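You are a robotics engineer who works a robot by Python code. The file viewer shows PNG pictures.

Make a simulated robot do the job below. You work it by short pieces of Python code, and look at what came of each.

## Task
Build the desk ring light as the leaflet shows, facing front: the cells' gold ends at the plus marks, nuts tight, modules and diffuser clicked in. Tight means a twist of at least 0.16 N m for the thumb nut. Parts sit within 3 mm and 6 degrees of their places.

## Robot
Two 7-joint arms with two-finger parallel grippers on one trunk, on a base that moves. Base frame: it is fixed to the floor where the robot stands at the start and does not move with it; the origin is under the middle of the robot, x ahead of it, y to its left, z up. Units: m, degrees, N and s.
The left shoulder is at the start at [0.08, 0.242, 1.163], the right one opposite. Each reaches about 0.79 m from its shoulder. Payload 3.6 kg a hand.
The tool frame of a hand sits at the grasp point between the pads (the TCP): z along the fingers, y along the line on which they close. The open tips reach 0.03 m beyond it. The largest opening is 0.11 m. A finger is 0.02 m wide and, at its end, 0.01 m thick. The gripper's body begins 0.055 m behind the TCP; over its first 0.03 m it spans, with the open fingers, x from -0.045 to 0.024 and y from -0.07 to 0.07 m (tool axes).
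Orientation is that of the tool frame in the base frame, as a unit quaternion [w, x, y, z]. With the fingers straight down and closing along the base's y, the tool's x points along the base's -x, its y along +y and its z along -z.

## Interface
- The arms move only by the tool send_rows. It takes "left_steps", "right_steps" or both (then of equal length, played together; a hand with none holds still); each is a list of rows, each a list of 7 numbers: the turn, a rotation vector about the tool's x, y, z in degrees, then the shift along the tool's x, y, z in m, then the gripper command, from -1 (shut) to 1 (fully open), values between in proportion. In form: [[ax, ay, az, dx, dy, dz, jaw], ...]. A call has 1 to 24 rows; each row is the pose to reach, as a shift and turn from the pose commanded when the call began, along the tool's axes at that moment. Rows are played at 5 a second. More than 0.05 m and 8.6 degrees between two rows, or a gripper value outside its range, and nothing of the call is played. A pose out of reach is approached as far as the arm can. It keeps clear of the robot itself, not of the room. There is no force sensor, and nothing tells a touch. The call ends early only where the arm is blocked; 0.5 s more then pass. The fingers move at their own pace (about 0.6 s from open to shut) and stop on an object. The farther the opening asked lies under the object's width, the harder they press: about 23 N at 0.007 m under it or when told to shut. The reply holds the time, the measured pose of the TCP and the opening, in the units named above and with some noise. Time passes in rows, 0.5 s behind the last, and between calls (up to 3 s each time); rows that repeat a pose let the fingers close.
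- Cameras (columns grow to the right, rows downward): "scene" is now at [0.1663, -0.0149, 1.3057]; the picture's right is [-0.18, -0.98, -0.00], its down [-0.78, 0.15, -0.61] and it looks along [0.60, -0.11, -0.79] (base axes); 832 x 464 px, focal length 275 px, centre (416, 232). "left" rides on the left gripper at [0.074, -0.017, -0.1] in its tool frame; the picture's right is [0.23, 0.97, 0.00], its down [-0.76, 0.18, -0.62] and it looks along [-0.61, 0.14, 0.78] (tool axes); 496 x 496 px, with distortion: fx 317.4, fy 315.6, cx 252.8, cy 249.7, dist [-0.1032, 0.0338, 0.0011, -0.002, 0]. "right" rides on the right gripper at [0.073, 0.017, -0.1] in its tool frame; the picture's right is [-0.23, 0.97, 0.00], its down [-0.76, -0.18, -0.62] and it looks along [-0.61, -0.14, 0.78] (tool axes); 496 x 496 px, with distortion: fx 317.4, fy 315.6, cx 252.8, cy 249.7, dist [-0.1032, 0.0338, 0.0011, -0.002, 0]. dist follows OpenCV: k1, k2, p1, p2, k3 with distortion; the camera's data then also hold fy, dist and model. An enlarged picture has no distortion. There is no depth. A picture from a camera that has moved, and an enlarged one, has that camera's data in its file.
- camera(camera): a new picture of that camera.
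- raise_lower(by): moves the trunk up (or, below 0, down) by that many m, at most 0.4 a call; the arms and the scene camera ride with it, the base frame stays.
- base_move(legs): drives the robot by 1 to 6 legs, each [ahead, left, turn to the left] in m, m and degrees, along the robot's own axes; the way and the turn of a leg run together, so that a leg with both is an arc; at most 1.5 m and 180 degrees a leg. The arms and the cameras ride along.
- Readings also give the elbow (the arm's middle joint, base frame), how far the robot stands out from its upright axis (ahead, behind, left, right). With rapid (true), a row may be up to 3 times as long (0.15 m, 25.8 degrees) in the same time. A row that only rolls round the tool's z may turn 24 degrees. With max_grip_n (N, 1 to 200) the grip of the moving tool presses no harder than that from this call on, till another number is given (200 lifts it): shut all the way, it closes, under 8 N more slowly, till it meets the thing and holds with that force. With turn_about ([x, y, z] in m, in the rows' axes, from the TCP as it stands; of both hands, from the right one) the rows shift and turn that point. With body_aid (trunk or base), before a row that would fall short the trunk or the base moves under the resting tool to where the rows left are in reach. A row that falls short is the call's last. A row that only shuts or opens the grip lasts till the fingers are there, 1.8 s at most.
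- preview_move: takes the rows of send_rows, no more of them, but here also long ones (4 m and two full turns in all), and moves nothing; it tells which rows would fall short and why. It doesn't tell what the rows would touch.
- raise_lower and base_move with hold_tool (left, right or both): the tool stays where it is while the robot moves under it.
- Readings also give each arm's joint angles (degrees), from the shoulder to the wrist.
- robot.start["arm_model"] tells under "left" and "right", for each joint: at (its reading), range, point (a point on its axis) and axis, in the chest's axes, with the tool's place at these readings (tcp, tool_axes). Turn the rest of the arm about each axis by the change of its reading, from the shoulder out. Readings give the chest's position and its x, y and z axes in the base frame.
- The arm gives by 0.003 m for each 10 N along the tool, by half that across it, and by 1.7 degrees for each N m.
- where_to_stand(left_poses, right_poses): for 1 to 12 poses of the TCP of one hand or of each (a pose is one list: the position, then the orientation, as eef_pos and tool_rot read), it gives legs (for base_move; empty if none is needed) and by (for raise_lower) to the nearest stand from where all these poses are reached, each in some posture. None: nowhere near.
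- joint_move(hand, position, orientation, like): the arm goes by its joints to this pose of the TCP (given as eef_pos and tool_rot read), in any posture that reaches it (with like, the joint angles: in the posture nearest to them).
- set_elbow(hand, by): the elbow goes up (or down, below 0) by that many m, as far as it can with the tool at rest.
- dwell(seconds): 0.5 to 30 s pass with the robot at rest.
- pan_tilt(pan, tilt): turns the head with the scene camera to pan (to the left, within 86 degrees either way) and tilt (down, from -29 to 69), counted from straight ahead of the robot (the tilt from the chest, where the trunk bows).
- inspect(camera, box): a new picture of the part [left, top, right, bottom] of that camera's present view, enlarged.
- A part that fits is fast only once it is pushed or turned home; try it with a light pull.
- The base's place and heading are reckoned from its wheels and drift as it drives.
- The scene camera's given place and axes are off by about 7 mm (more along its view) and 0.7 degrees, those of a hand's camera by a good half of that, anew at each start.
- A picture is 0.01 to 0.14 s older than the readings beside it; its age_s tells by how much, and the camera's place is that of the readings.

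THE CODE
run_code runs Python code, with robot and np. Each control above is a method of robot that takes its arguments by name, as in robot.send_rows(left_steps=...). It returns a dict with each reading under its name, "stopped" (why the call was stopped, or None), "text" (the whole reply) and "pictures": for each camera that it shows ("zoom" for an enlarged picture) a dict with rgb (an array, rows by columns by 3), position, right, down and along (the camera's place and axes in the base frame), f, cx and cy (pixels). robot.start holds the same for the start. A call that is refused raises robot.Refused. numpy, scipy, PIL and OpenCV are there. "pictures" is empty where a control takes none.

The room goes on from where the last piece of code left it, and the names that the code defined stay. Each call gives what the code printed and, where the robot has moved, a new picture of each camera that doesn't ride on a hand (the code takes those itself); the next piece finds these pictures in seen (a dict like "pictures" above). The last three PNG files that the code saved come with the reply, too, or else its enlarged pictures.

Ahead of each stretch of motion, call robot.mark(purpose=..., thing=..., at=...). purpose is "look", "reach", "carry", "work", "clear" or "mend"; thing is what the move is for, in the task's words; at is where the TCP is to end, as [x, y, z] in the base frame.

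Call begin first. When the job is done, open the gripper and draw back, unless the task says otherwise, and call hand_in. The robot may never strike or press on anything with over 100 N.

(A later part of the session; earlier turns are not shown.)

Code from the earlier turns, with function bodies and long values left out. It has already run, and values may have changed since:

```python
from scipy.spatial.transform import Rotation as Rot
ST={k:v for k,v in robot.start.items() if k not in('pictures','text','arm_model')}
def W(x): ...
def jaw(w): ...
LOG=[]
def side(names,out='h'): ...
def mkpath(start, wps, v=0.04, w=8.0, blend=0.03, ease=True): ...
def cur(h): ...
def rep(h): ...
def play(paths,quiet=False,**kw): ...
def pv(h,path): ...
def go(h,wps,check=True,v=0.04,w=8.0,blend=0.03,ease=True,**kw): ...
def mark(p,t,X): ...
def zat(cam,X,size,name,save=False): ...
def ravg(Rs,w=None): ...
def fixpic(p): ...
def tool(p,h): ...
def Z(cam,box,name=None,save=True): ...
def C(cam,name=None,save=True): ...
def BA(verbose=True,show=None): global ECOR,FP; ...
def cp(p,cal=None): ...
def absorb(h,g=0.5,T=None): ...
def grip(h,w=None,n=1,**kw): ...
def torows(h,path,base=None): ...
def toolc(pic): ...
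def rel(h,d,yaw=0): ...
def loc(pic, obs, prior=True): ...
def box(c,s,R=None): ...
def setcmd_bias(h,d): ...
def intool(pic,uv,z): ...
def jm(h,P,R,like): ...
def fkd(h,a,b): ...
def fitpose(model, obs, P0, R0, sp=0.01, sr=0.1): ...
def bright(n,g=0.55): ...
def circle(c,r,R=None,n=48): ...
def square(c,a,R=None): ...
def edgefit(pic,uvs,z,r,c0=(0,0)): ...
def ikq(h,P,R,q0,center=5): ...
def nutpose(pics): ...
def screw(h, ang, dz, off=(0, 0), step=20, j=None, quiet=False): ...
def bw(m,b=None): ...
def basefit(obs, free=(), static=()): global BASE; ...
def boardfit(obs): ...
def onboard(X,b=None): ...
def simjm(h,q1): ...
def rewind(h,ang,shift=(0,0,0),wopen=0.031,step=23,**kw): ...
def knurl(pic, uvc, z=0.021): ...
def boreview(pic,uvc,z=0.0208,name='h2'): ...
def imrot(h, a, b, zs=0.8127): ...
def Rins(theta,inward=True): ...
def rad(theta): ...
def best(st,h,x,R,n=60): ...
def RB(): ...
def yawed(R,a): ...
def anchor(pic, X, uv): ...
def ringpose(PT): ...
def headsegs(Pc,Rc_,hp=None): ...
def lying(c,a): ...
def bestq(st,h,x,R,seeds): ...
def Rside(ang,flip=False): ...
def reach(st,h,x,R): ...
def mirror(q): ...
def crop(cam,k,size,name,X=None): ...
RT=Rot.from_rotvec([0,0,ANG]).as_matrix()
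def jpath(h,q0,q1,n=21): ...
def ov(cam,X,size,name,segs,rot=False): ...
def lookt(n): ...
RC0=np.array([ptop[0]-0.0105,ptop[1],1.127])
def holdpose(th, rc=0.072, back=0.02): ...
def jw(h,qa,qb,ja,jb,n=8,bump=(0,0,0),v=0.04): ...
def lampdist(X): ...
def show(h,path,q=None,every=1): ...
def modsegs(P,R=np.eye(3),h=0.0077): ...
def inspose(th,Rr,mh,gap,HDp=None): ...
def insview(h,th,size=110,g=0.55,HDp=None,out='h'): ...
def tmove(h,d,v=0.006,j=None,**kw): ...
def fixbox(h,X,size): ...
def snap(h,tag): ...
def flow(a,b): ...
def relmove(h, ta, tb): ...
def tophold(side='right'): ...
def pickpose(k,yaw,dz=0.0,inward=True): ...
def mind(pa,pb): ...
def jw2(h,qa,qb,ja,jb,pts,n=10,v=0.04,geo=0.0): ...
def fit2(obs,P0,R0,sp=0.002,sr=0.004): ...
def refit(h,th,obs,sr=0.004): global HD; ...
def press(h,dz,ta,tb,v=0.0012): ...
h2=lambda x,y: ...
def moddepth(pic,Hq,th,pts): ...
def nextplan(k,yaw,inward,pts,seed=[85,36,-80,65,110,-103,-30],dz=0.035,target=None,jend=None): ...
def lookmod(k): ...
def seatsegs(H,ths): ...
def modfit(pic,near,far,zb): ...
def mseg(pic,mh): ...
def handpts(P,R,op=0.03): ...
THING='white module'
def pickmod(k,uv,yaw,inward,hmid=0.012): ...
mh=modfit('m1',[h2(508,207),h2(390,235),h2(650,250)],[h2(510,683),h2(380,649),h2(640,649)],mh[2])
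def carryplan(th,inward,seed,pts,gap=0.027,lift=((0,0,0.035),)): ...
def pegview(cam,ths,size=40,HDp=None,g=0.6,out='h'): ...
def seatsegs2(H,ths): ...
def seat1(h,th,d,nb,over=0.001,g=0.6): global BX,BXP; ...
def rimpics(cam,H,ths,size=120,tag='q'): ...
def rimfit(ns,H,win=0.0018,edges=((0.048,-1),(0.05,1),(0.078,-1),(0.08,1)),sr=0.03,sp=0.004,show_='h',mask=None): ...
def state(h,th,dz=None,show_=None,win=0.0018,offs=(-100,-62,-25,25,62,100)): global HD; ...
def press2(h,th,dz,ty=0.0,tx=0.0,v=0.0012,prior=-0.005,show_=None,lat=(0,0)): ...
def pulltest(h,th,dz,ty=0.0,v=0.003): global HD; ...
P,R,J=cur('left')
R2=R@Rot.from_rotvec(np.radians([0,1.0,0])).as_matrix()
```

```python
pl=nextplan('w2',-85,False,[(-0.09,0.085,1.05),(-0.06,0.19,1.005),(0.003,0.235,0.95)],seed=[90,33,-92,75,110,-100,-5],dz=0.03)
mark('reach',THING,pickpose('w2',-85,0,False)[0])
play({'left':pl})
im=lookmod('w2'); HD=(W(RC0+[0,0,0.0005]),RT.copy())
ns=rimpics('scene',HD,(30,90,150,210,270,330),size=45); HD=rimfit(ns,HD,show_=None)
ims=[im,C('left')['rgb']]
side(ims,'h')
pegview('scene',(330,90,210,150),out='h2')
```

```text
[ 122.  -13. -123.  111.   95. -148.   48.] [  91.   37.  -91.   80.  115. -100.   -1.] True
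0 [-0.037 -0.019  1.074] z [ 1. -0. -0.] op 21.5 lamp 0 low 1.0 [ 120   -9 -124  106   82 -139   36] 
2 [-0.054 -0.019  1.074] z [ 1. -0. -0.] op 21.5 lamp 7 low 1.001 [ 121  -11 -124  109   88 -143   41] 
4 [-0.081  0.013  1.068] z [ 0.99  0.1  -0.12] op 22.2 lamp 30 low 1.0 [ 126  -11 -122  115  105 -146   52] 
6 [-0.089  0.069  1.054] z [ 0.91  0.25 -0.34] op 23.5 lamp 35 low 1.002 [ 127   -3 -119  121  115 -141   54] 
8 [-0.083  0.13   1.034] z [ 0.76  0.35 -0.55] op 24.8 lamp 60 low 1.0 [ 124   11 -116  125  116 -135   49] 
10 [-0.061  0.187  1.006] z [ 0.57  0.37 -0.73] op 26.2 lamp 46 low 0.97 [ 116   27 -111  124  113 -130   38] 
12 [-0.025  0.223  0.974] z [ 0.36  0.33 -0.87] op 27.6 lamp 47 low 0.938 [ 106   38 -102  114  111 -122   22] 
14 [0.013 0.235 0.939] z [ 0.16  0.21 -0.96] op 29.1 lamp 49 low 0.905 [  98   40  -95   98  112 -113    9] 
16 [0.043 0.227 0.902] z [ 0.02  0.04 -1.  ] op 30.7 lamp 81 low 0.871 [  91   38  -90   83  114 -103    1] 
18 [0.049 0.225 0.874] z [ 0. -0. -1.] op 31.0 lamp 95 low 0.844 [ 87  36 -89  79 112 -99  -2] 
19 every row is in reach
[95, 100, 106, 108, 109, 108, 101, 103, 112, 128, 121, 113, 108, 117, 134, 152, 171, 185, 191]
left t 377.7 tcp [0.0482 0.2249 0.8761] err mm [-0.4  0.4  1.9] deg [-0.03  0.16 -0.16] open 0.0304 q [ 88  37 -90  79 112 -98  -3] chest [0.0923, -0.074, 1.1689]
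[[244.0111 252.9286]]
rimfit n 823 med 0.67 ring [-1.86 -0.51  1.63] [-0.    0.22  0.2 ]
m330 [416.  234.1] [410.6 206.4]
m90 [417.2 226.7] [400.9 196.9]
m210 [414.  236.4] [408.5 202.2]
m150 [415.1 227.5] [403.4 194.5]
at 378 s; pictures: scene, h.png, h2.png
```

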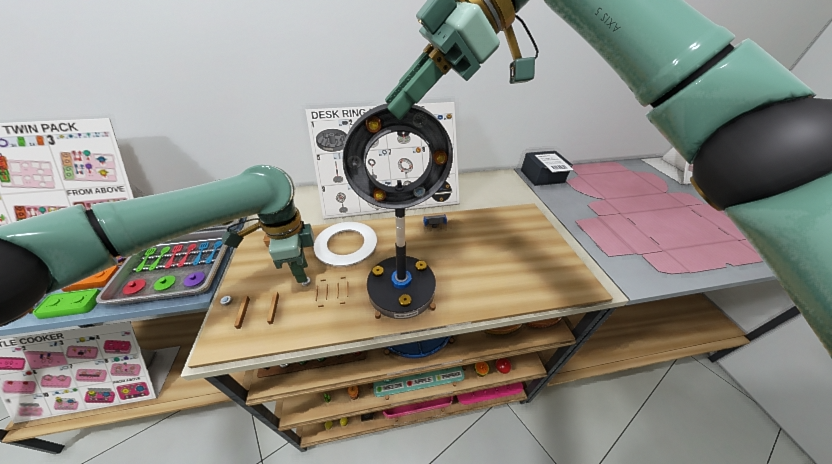

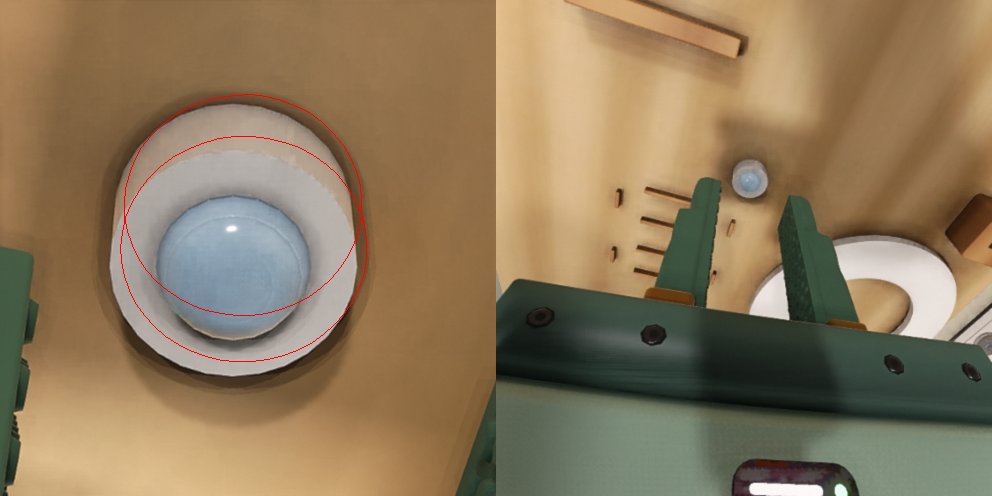

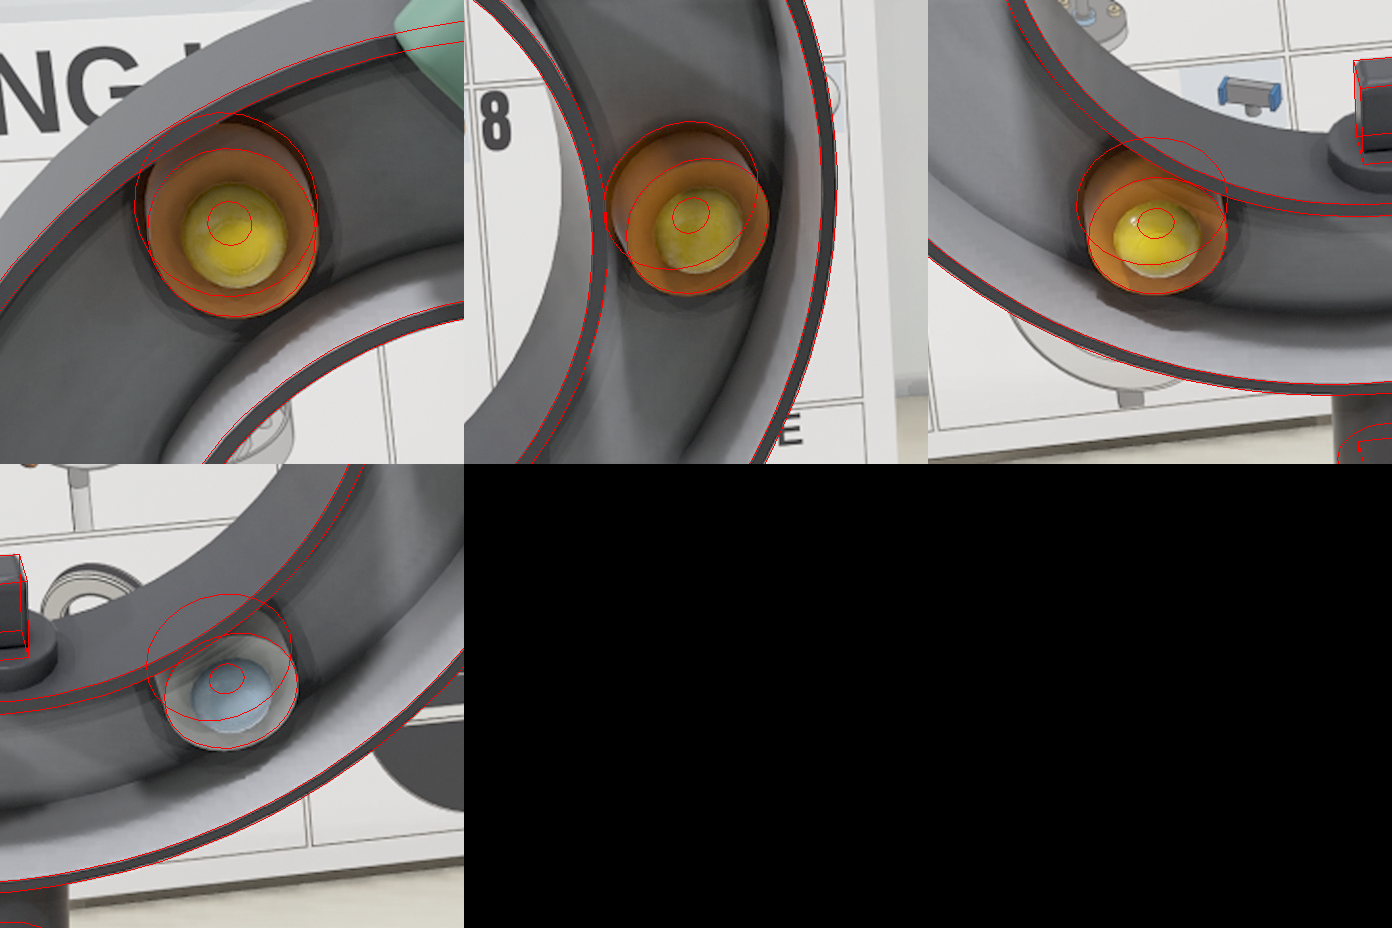

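```python
mh=pickmod('w2',(234,264),-85,False)
```

```text
[0.048  0.2247 0.8207] [0.0485 0.2257 0.8204]
left t 379.8 tcp [0.0485 0.2244 0.8433] err mm [ 0.2  0.5 -0.7] deg [-0.03  0.16 -0.16] open 0.018 q [ 85  35 -90  76 109 -94  -5] chest [0.0924, -0.074, 1.1689]
zb 0.030838836224647448
at 380 s; pictures: scene, h2.png
```

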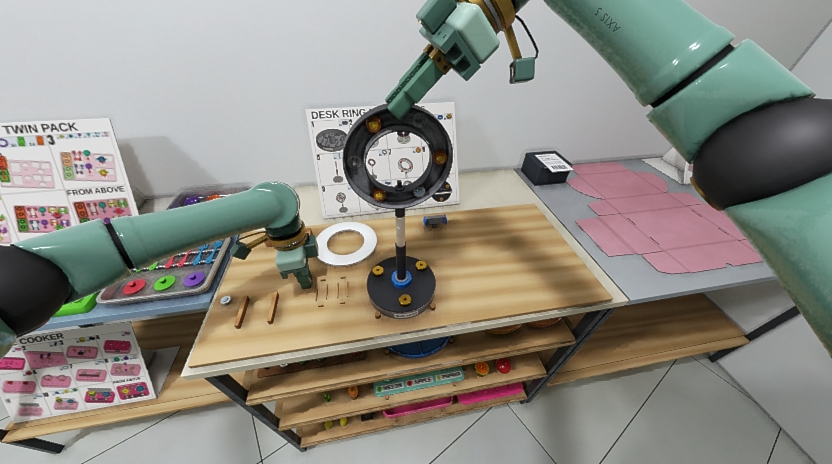

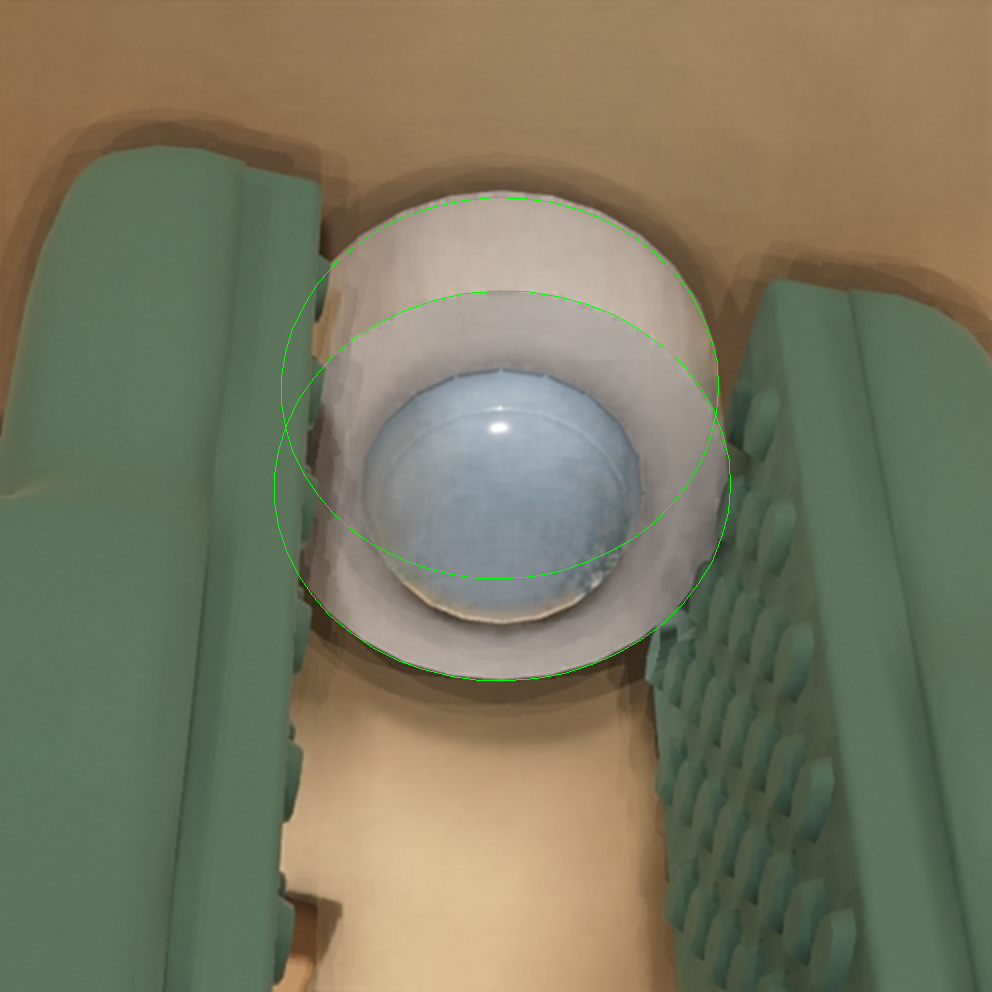

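```python
mh=modfit('m1',[h2(500,190),h2(370,226),h2(640,232)],[h2(500,680),h2(370,646),h2(630,646)],mh[2]+0.0002)
HD=(W(RC0+[-0.0005,-0.0004,0.001]),RT.copy())
pl=carryplan(30,False,[123,1,-107,109,81,-140,-43],[(0.005,0.245,0.97),(-0.06,0.185,1.055),(-0.09,0.08,1.13)])
```

```text
mod [ 1.28 -0.01] res [ 0.15  0.22  0.16  0.17  0.19  0.15 -0.02]
[ 88.  37. -90.  79. 112. -98.  -2.] [ 135.   -6. -113.  114.   96. -141.  -28.] True
0 [0.048 0.224 0.864] z [ 0.  0. -1.] op 0.0 lamp 96 low 0.834 [ 87  36 -90  78 111 -96  -3] 
2 [0.036 0.236 0.909] z [ 0.07  0.06 -1.  ] op 0.0 lamp 81 low 0.878 [  92   40  -91   89  111 -103   -5] 
4 [0.016 0.245 0.951] z [ 0.19  0.14 -0.97] op 0.0 lamp 71 low 0.919 [  97   44  -92  101  109 -109   -7] 
6 [-0.011  0.237  0.992] z [ 0.34  0.2  -0.92] op 0.0 lamp 64 low 0.959 [ 103   45  -94  114  109 -117   -6] 
8 [-0.041  0.209  1.03 ] z [ 0.5   0.24 -0.83] op 0.0 lamp 47 low 0.998 [ 110   40  -97  123  111 -126   -2] 
10 [-0.067  0.169  1.068] z [ 0.65  0.25 -0.72] op 0.0 lamp 40 low 1.038 [ 119   30 -101  128  116 -134    3] 
12 [-0.083  0.122  1.103] z [ 0.79  0.24 -0.57] op 0.0 lamp 47 low 1.077 [ 126   18 -104  128  120 -140    4] 
14 [-0.089  0.074  1.133] z [ 0.9   0.19 -0.39] op 0.0 lamp 39 low 1.104 [ 130    8 -105  124  119 -146    0] 
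16 [-0.086  0.029  1.158] z [ 0.97  0.11 -0.21] op 0.0 lamp 38 low 1.106 [ 130    1 -106  119  115 -153   -8] 
18 [-0.077 -0.014  1.18 ] z [ 1.    0.01 -0.02] op 0.0 lamp 30 low 1.108 [ 124   -2 -105  114  102 -160  -21] 
20 [-0.064 -0.018  1.182] z [ 1. -0.  0.] op 0.0 lamp 17 low 1.108 [ 119    0 -102  112   94 -160  -29] 
21 every row is in reach
[197, 182, 171, 160, 150, 138, 130, 122, 119, 121, 99, 91, 82, 77, 63, 60, 46, 27, 19, 12, 8]
at 380 s; pictures: scene
```

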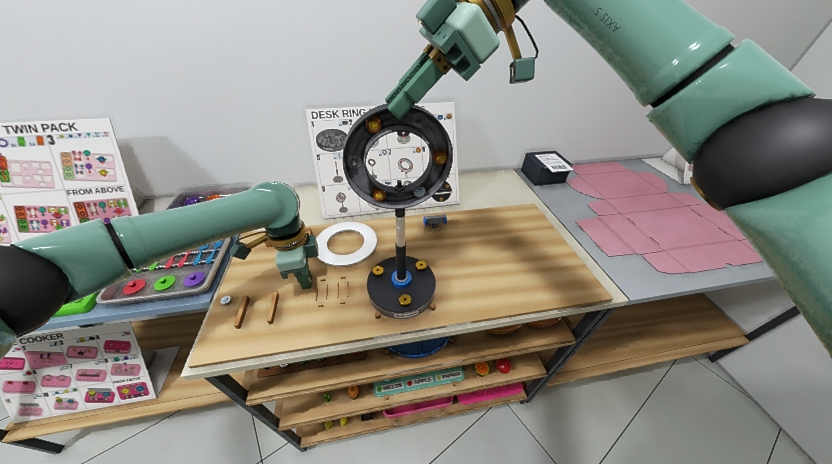

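```python
mark('carry',THING,inspose(30,Rins(30,False),mh,-0.0052))
play({'left':pl})
d=state('left',30,None,'h2',win=0.002)
insview('left',30,g=0.6)
```

```text
left t 384.5 tcp [-0.0648 -0.0192  1.181 ] err mm [-0.5 -0.8 -1.3] deg [-0.02  0.27  0.16] open 0.018 q [ 135   -5 -113  112   93 -138  -32] chest [0.0913, -0.0746, 1.167]
rimfit n 479 med 0.64 ring [-0.44 -0.72  1.33] [0.   0.43 0.1 ]
tilt [-0.09  0.22] peg-module [ 0.94 -0.39 27.92]
peg-module in tool mm [ 0.94 -0.39 27.92] peg px(x2) [491. 391.] tilt [-0.09  0.22]
at 384 s; pictures: scene, h2.png, h.png
```

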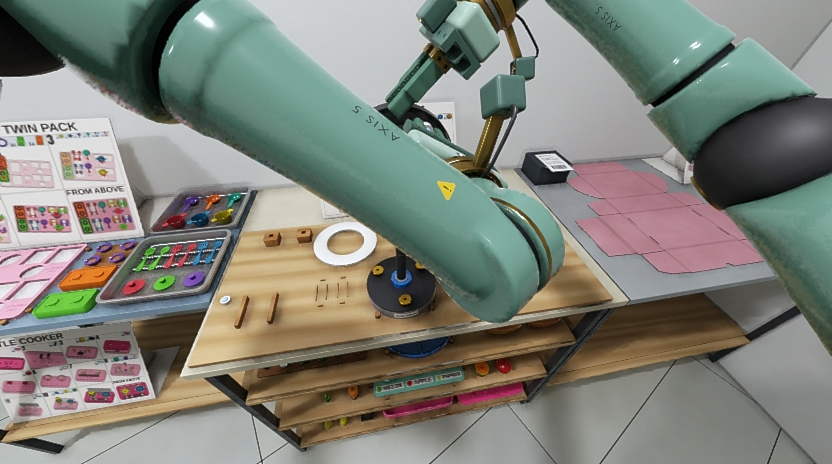

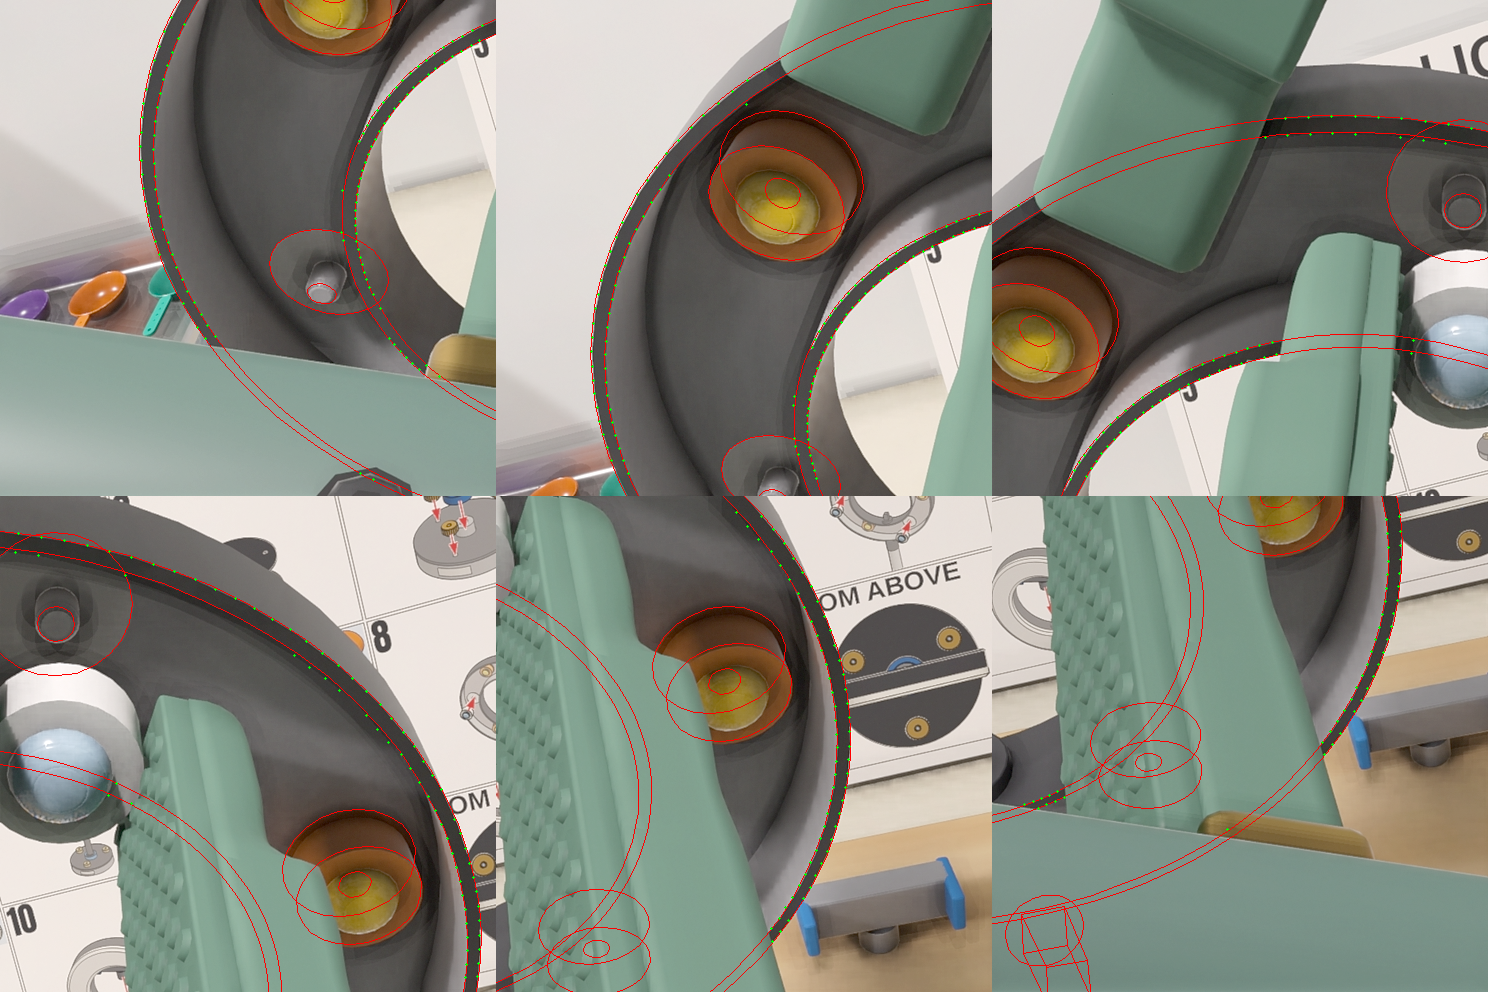

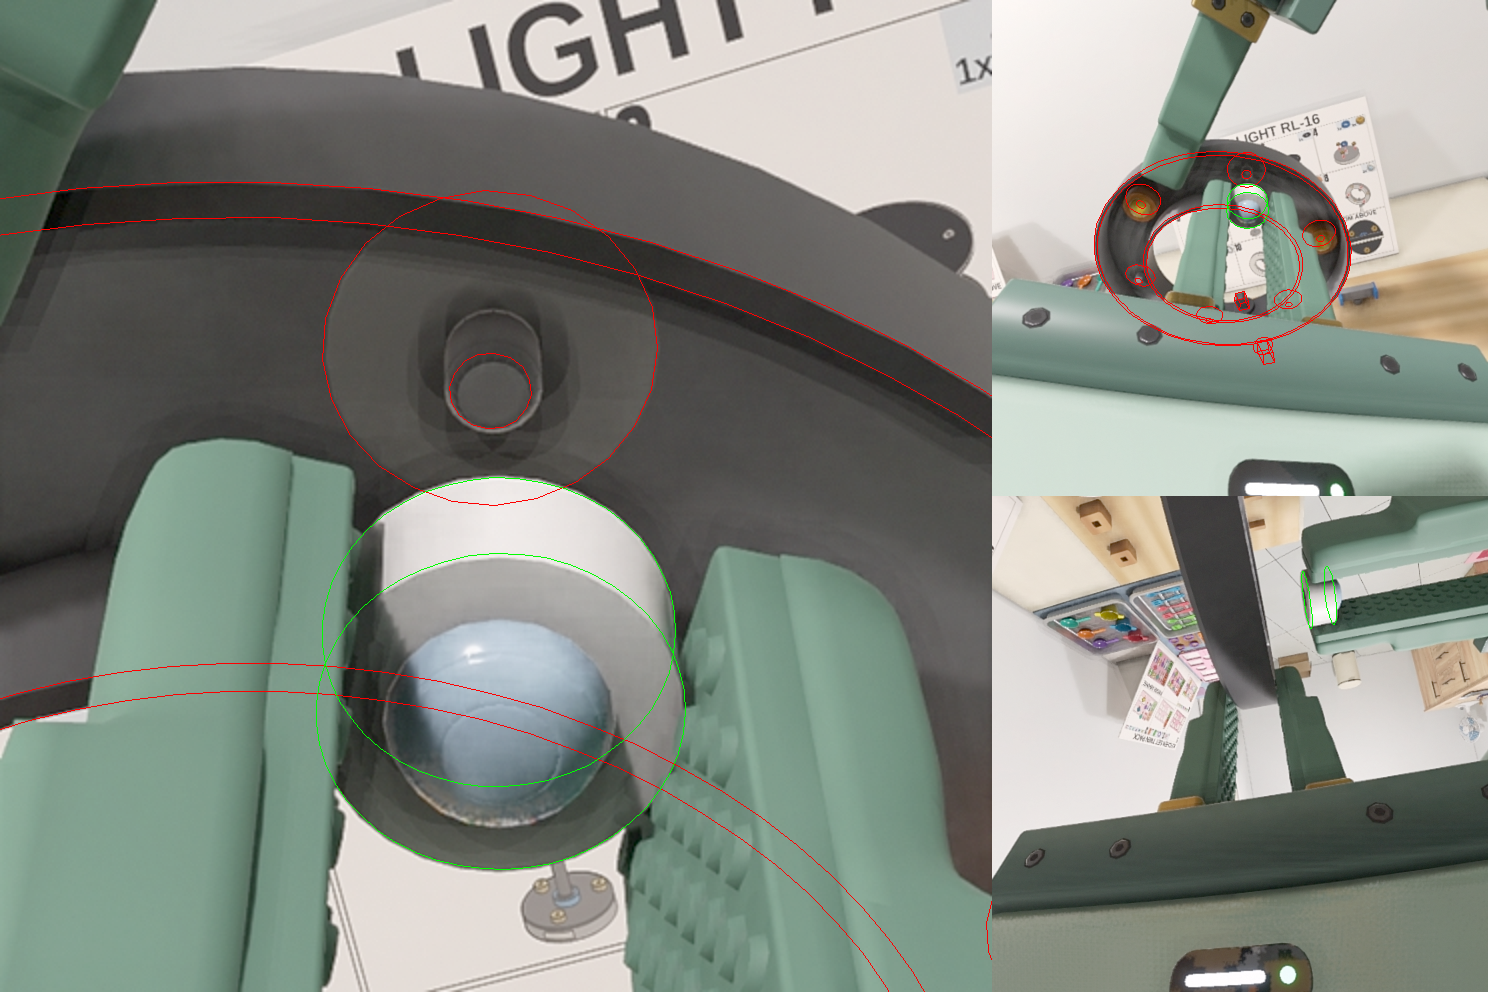

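```python
tmove('left',[0.0002,-0.0002,d[2]-0.0022],v=0.007)
d=state('left',30,None,None,win=0.002)
insview('left',30,size=130,g=0.6)
```

```text
left t 385.9 tcp [-0.0383 -0.018   1.1818] err mm [ 0.3  0.3 -0.8] deg [-0.13 -0.26 -0.14] open 0.018 q [ 131   -2 -113  110   85 -134  -39] chest [0.0913, -0.0747, 1.167]
rimfit n 369 med 0.58 ring [-0.01 -0.68  1.24] [0.   0.49 0.21]
tilt [-0.79  0.02] peg-module [-0.03  0.31  2.35]
peg-module in tool mm [-0.03  0.31  2.35] peg px(x2) [495. 495.] tilt [-0.79  0.02]
at 386 s; pictures: scene, h.png
```

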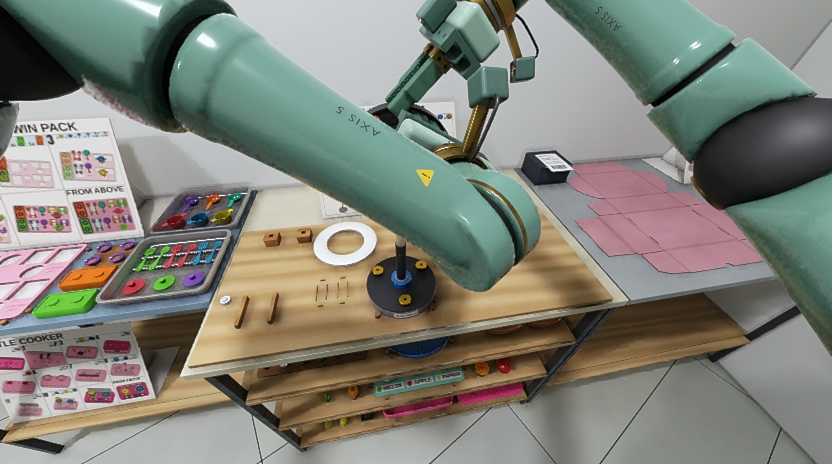

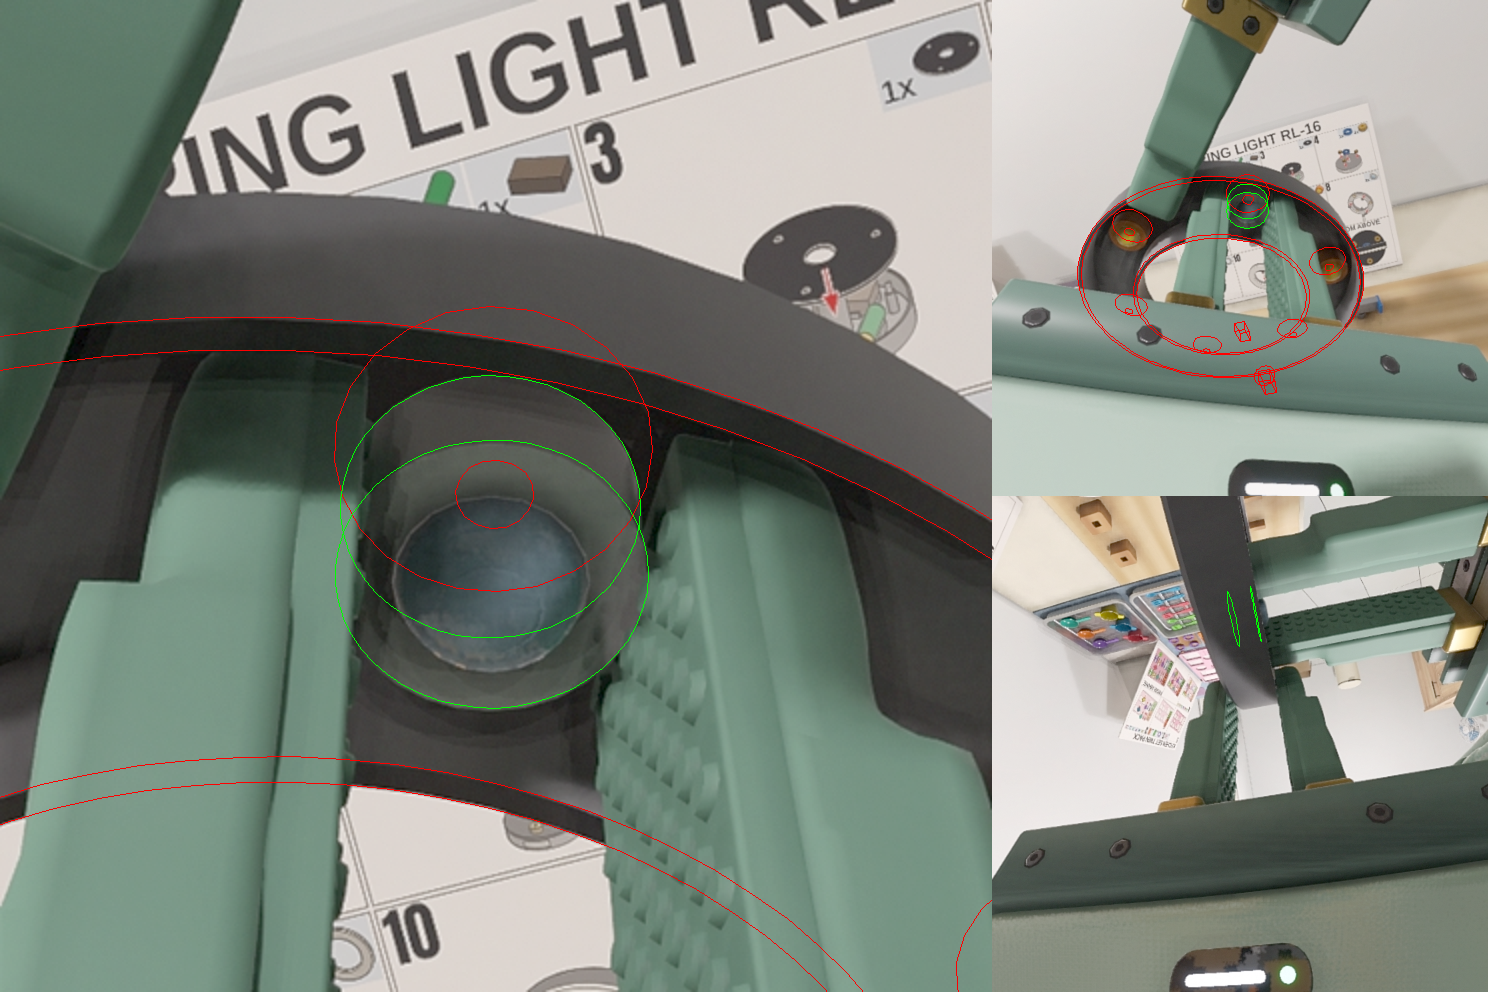

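```python
P,R,J=cur('left'); mark('work',THING,P+R@[0,0,0.0076])
go('left',[(P+R@[0,0.0004,0.0015],R,J,0.001),(P+R@[0,0.0004,0.0076],R,J,0.0015),(P+R@[0,0.0004,0.0131],R,J,0.0012)],check=False,blend=0.0003)
print(fkd('left',LOG[-2],LOG[-1]),fkd('right',LOG[-2],LOG[-1]))
d=state('left',30,-0.005,None)
insview('left',30,size=130,g=0.6)
```

```text
left t 388.4 tcp [-0.0298 -0.0192  1.1833] err mm [-4.3 -0.5  0.9] deg [ 0.03 -0.11 -0.28] open 0.018 q [ 130   -2 -113  108   82 -132  -41] chest [0.0913, -0.0746, 1.167]
[ 9.123  -1.0547 -0.5877] [ 1.812  -0.7357 -0.3295]
rimfit n 332 med 0.54 ring [ 2.47 -0.75  1.93] [ 0.   -0.18  0.47]
tilt [-0.32 -0.64] peg-module [-0.12 -0.08 -4.55]
peg-module in tool mm [-0.12 -0.08 -4.55] peg px(x2) [497. 520.] tilt [-0.32 -0.64]
at 388 s; pictures: scene, h.png
```

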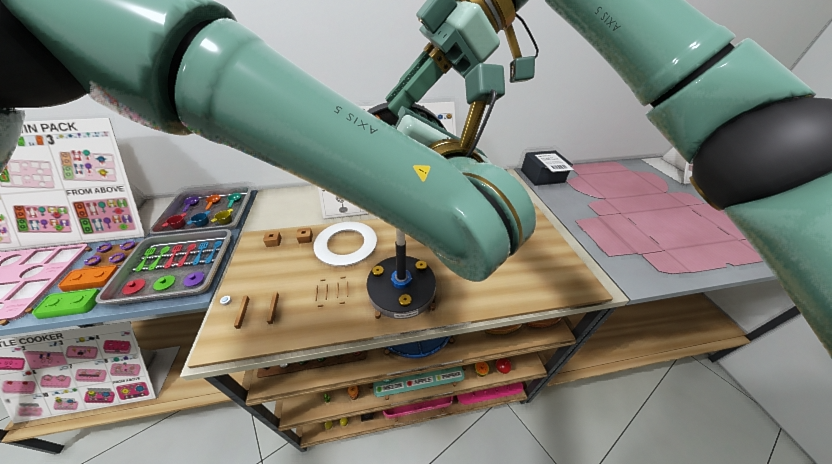

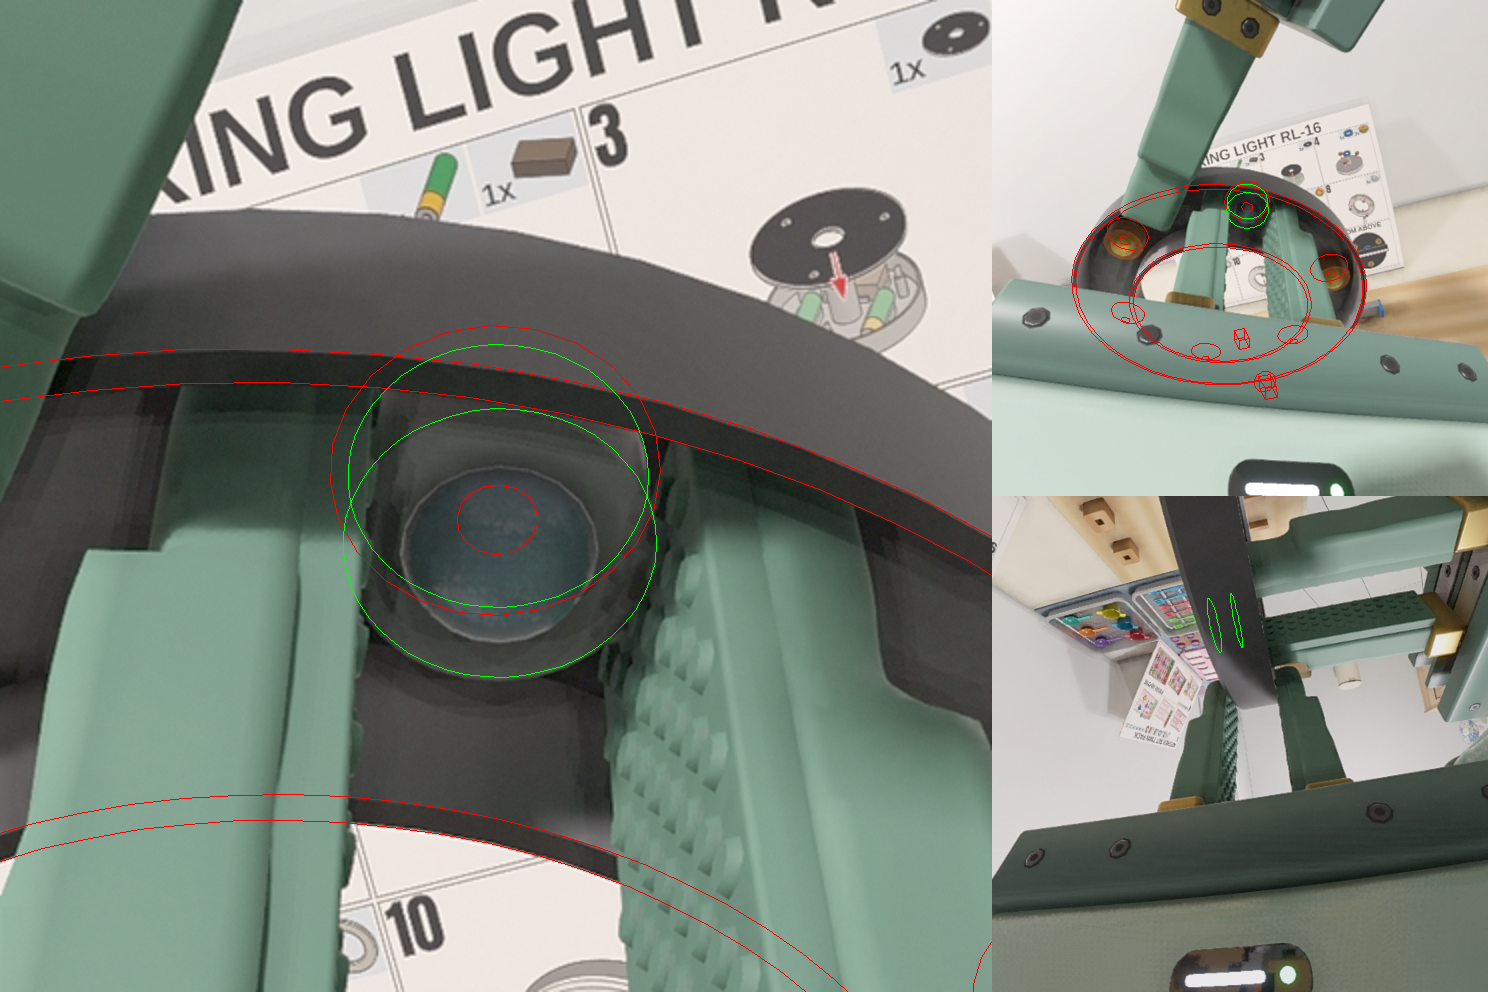

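```python
d=press2('left',30,-0.0077,v=0.002,prior=-0.0042,show_=None)
insview('left',30,size=130,g=0.6)
```

```text
left t 389.6 tcp [-0.0319 -0.0169  1.182 ] err mm [ 1.3  1.8 -0.4] deg [-0.23 -0.09 -0.17] open 0.018 q [ 131   -2 -113  109   83 -132  -40] chest [0.0914, -0.0746, 1.167]
hand [-2.68  0.87 -0.22] holder [-1.92  1.11  0.37] holder opening 0.0195
rimfit n 330 med 0.58 ring [-0.4   0.59  1.25] [0.   0.38 0.42]
tilt [-0.73 -0.28] peg-module [-0.14 -0.08 -4.52]
peg-module in tool mm [-0.14 -0.08 -4.52] peg px(x2) [497. 520.] tilt [-0.73 -0.28]
at 390 s; pictures: scene, h.png
```

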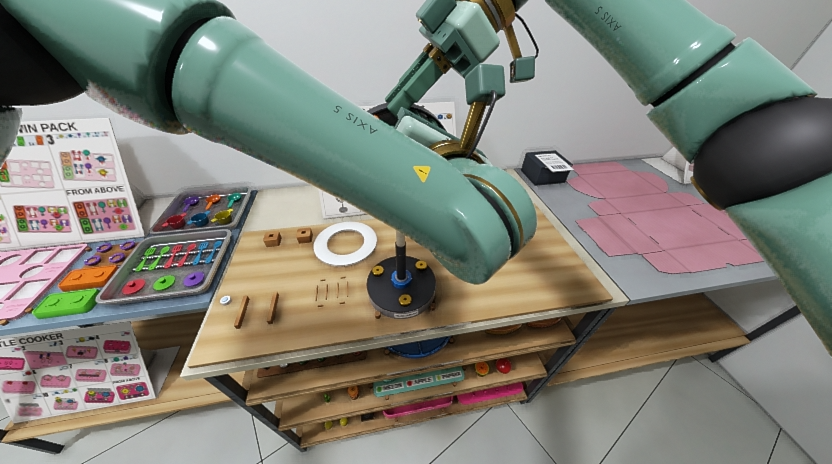

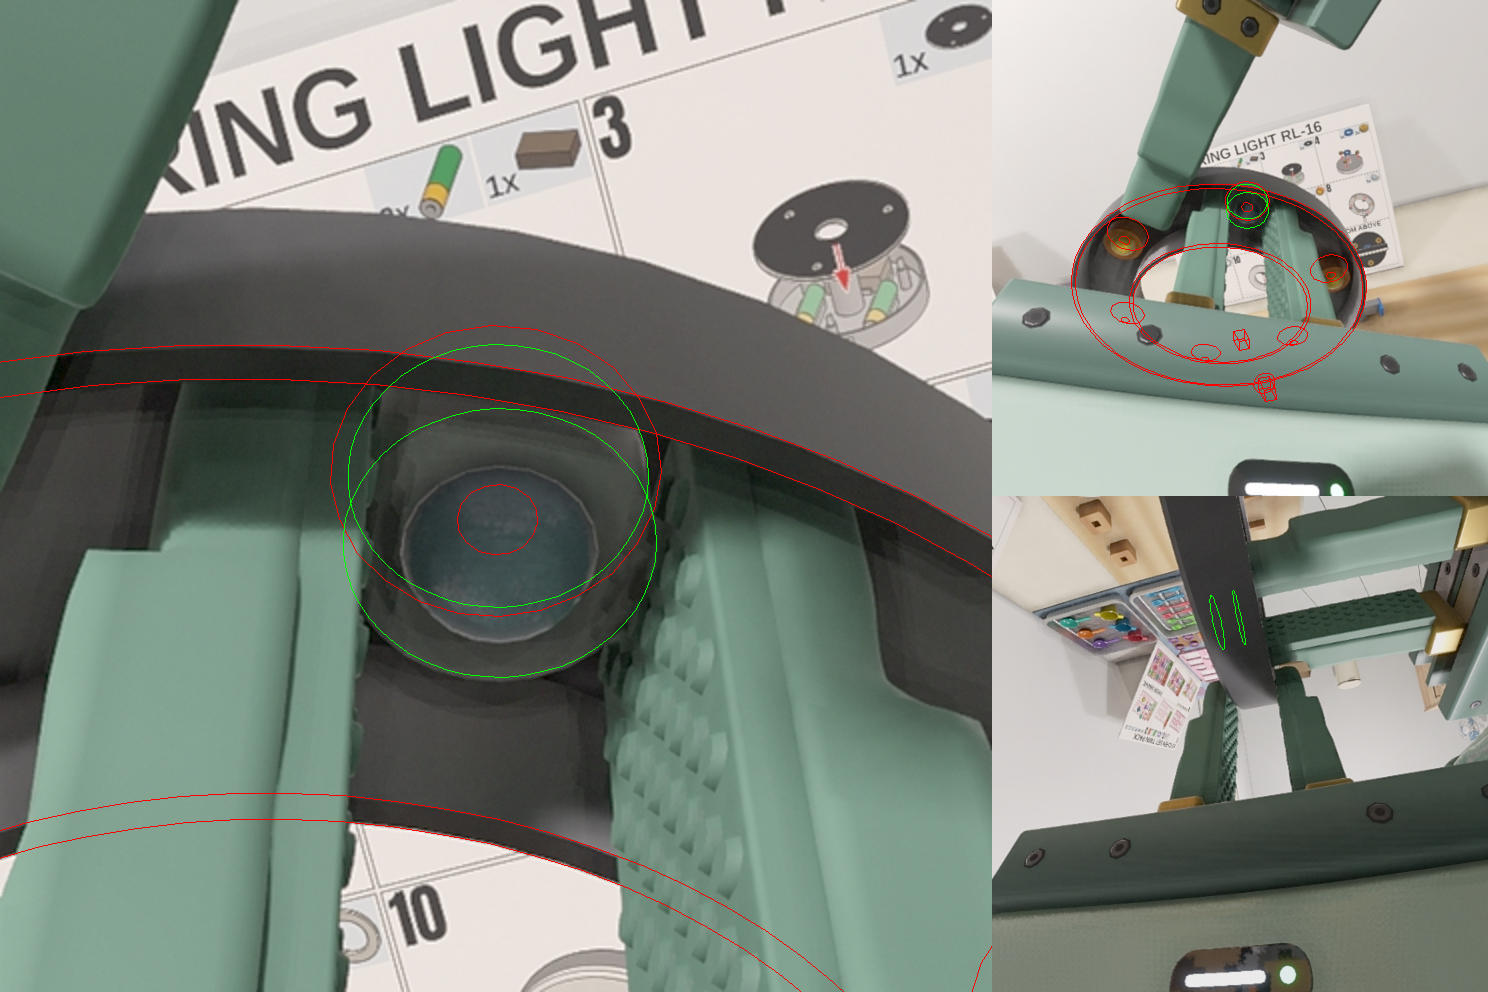

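```python
FIT=[90,330,210,150,30]
pl=nextplan('w3',-120,True,[(-0.092,0.10,1.14),(-0.065,0.24,1.06),(-0.01,0.345,0.97)],seed=[75,55,-75,85,110,-100,-55],dz=0.03)
```

```text
[ 134.   -5. -112.  113.   94. -140.  -31.] [  79.   60.  -75.   88.  113. -105.  -49.] True
0 [-0.033 -0.019  1.182] z [ 1. -0.  0.] op 21.5 lamp 0 low 1.108 [ 131   -2 -113  108   83 -133  -40] 
2 [-0.051 -0.019  1.182] z [ 1. -0.  0.] op 21.5 lamp 4 low 1.108 [ 132   -4 -113  111   88 -136  -36] 
4 [-0.078  0.012  1.173] z [ 0.99  0.07 -0.13] op 22.2 lamp 29 low 1.11 [ 137   -2 -111  117  103 -138  -25] 
6 [-0.089  0.068  1.153] z [ 0.92  0.16 -0.35] op 23.3 lamp 40 low 1.111 [ 139    6 -109  124  113 -133  -19] 
8 [-0.09   0.132  1.124] z [ 0.8   0.22 -0.56] op 24.4 lamp 47 low 1.095 [ 137   19 -109  130  117 -127  -18] 
10 [-0.077  0.199  1.086] z [ 0.64  0.24 -0.72] op 25.6 lamp 67 low 1.055 [ 130   35 -108  133  115 -122  -23] 
12 [-0.055  0.262  1.044] z [ 0.48  0.23 -0.85] op 26.7 lamp 96 low 1.012 [ 122   50 -107  130  111 -116  -33] 
14 [-0.027  0.318  0.997] z [ 0.3   0.19 -0.94] op 27.9 lamp 142 low 0.966 [ 114   60 -105  120  109 -107  -45] 
16 [0.001 0.36  0.949] z [ 0.13  0.11 -0.98] op 29.2 lamp 191 low 0.918 [ 107   62 -104  105  111  -98  -52] 
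18 [0.022 0.384 0.903] z [ 0.02  0.02 -1.  ] op 30.7 lamp 235 low 0.873 [ 101   60 -104   91  116  -91  -55] 
20 [0.026 0.387 0.874] z [-0.  0. -1.] op 31.0 lamp 245 low 0.844 [  97   59 -105   87  115  -87  -56] 
21 every row is in reach
[8, 11, 12, 13, 25, 43, 59, 64, 85, 94, 122, 147, 170, 186, 211, 239, 267, 294, 319, 331, 335]
at 390 s; pictures: scene
```

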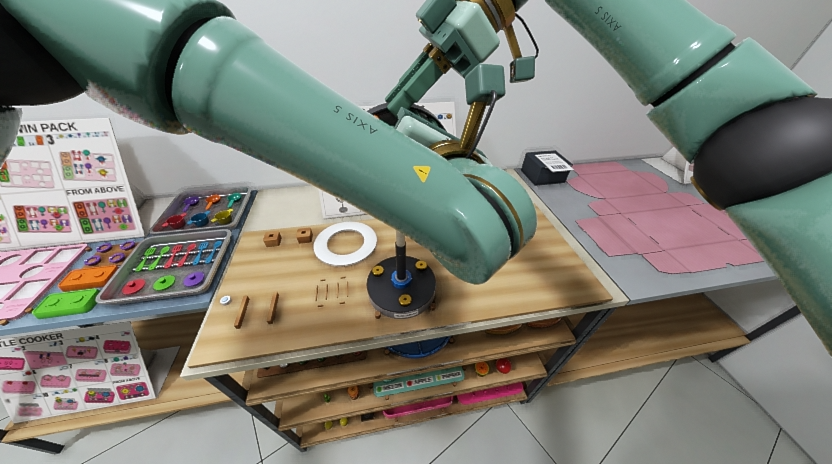

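```python
def nextplan(k,yaw,inward,pts,seed=[85,36,-80,65,110,-103,-30],dz=0.035,target=None,jend=None,ret=0.036):
    P,R,_=cur('left'); jo=jaw(0.0215); Pp,Rp=pickpose(k,yaw,dz,inward) if target is None else target
    je=jaw(0.031) if jend is None else jend
    Pr=P+R@[0,0,-ret]
    qa,_=ikq('left',Pr,R,ST['left_joint angles'],0); qb,ok=ikq('left',Pp+[0,0,0.02],Rp,seed,0); print(qa.round(),qb.round(),ok)
    p=mkpath((P,R,jo),[(P+R@[0,0,-0.006],R,jo,0.006),(P+R@[0,0,-0.022],R,jo,0.012),(Pr,R,jo,0.02)]+jw2('left',qa,qb,jo,je,pts)+[(Pp,Rp,je,0.012)],v=0.04,w=8.3,blend=0.012,ease=False)
    p=[(P,R,jo)]+p
    show('left',p,every=4); print(len(p),pv('left',p)); print(mind(p,[cur('right')])); return p
pl=nextplan('w3',-120,True,[(-0.095,0.10,1.14),(-0.065,0.24,1.06),(-0.01,0.345,0.97)],seed=[75,55,-75,85,110,-100,-55],dz=0.03,ret=0.048)
assert 'every row' in pv('left',pl)
mark('reach',THING,pickpose('w3',-120,0,True)[0])
play({'left':pl})
im=lookmod('w3'); HD=(W(RC0+[0,0,0.0005]),RT.copy())
ns=rimpics('scene',HD,(30,90,150,210,270,330),size=45); HD=rimfit(ns,HD,show_=None)
side([im,C('left')['rgb']],'h')
pegview('scene',(330,30,150),out='h2')
zat('scene',W([0.16,0.138,0.82]),55,'dif1',True)
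```

```text
[ 135.   -6. -112.  114.   98. -142.  -27.] [  79.   60.  -75.   88.  113. -105.  -49.] True
0 [-0.033 -0.019  1.182] z [ 1. -0.  0.] op 21.5 lamp 0 low 1.108 [ 131   -2 -113  108   83 -133  -40] 
4 [-0.084 -0.006  1.179] z [ 1.    0.03 -0.05] op 21.8 lamp 36 low 1.109 [ 137   -5 -112  116  101 -140  -25] 
8 [-0.094  0.106  1.136] z [ 0.85  0.2  -0.48] op 24.0 lamp 44 low 1.108 [ 138   13 -109  128  117 -129  -18] 
12 [-0.066  0.235  1.063] z [ 0.55  0.24 -0.8 ] op 26.2 lamp 78 low 1.031 [ 126   44 -107  132  113 -119  -29] 
16 [-0.011  0.342  0.972] z [ 0.2   0.14 -0.97] op 28.6 lamp 169 low 0.94 [ 110   62 -104  112  110 -102  -50] 
20 [0.026 0.387 0.886] z [ 0.  0. -1.] op 31.0 lamp 244 low 0.856 [  98   60 -104   88  116  -89  -55] 
21 [0.026 0.387 0.874] z [-0.  0. -1.] op 31.0 lamp 245 low 0.844 [  97   59 -104   87  115  -87  -56] 
22 every row is in reach
[8, 11, 12, 10, 22, 38, 51, 64, 69, 85, 99, 125, 150, 171, 188, 214, 241, 269, 296, 320, 331, 335]
left t 394.5 tcp [0.0263 0.3874 0.8734] err mm [ 0.5 -0.1 -0.8] deg [-0.   0.  -0.2] open 0.0308 q [  97   59 -104   87  115  -87  -56] chest [0.0914, -0.0743, 1.1674]
[[249.9807 249.7459]]
rimfit n 810 med 0.67 ring [-1.9  -0.39  1.42] [-0.    0.2   0.46]
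m330 [415.8 231.1] [410.1 203.5]
m30 [418.2 233.3] [403.6 207.1]
m150 [415.1 236.7] [403.1 203.6]
at 395 s; pictures: scene, h.png, h2.png, dif1.png
```

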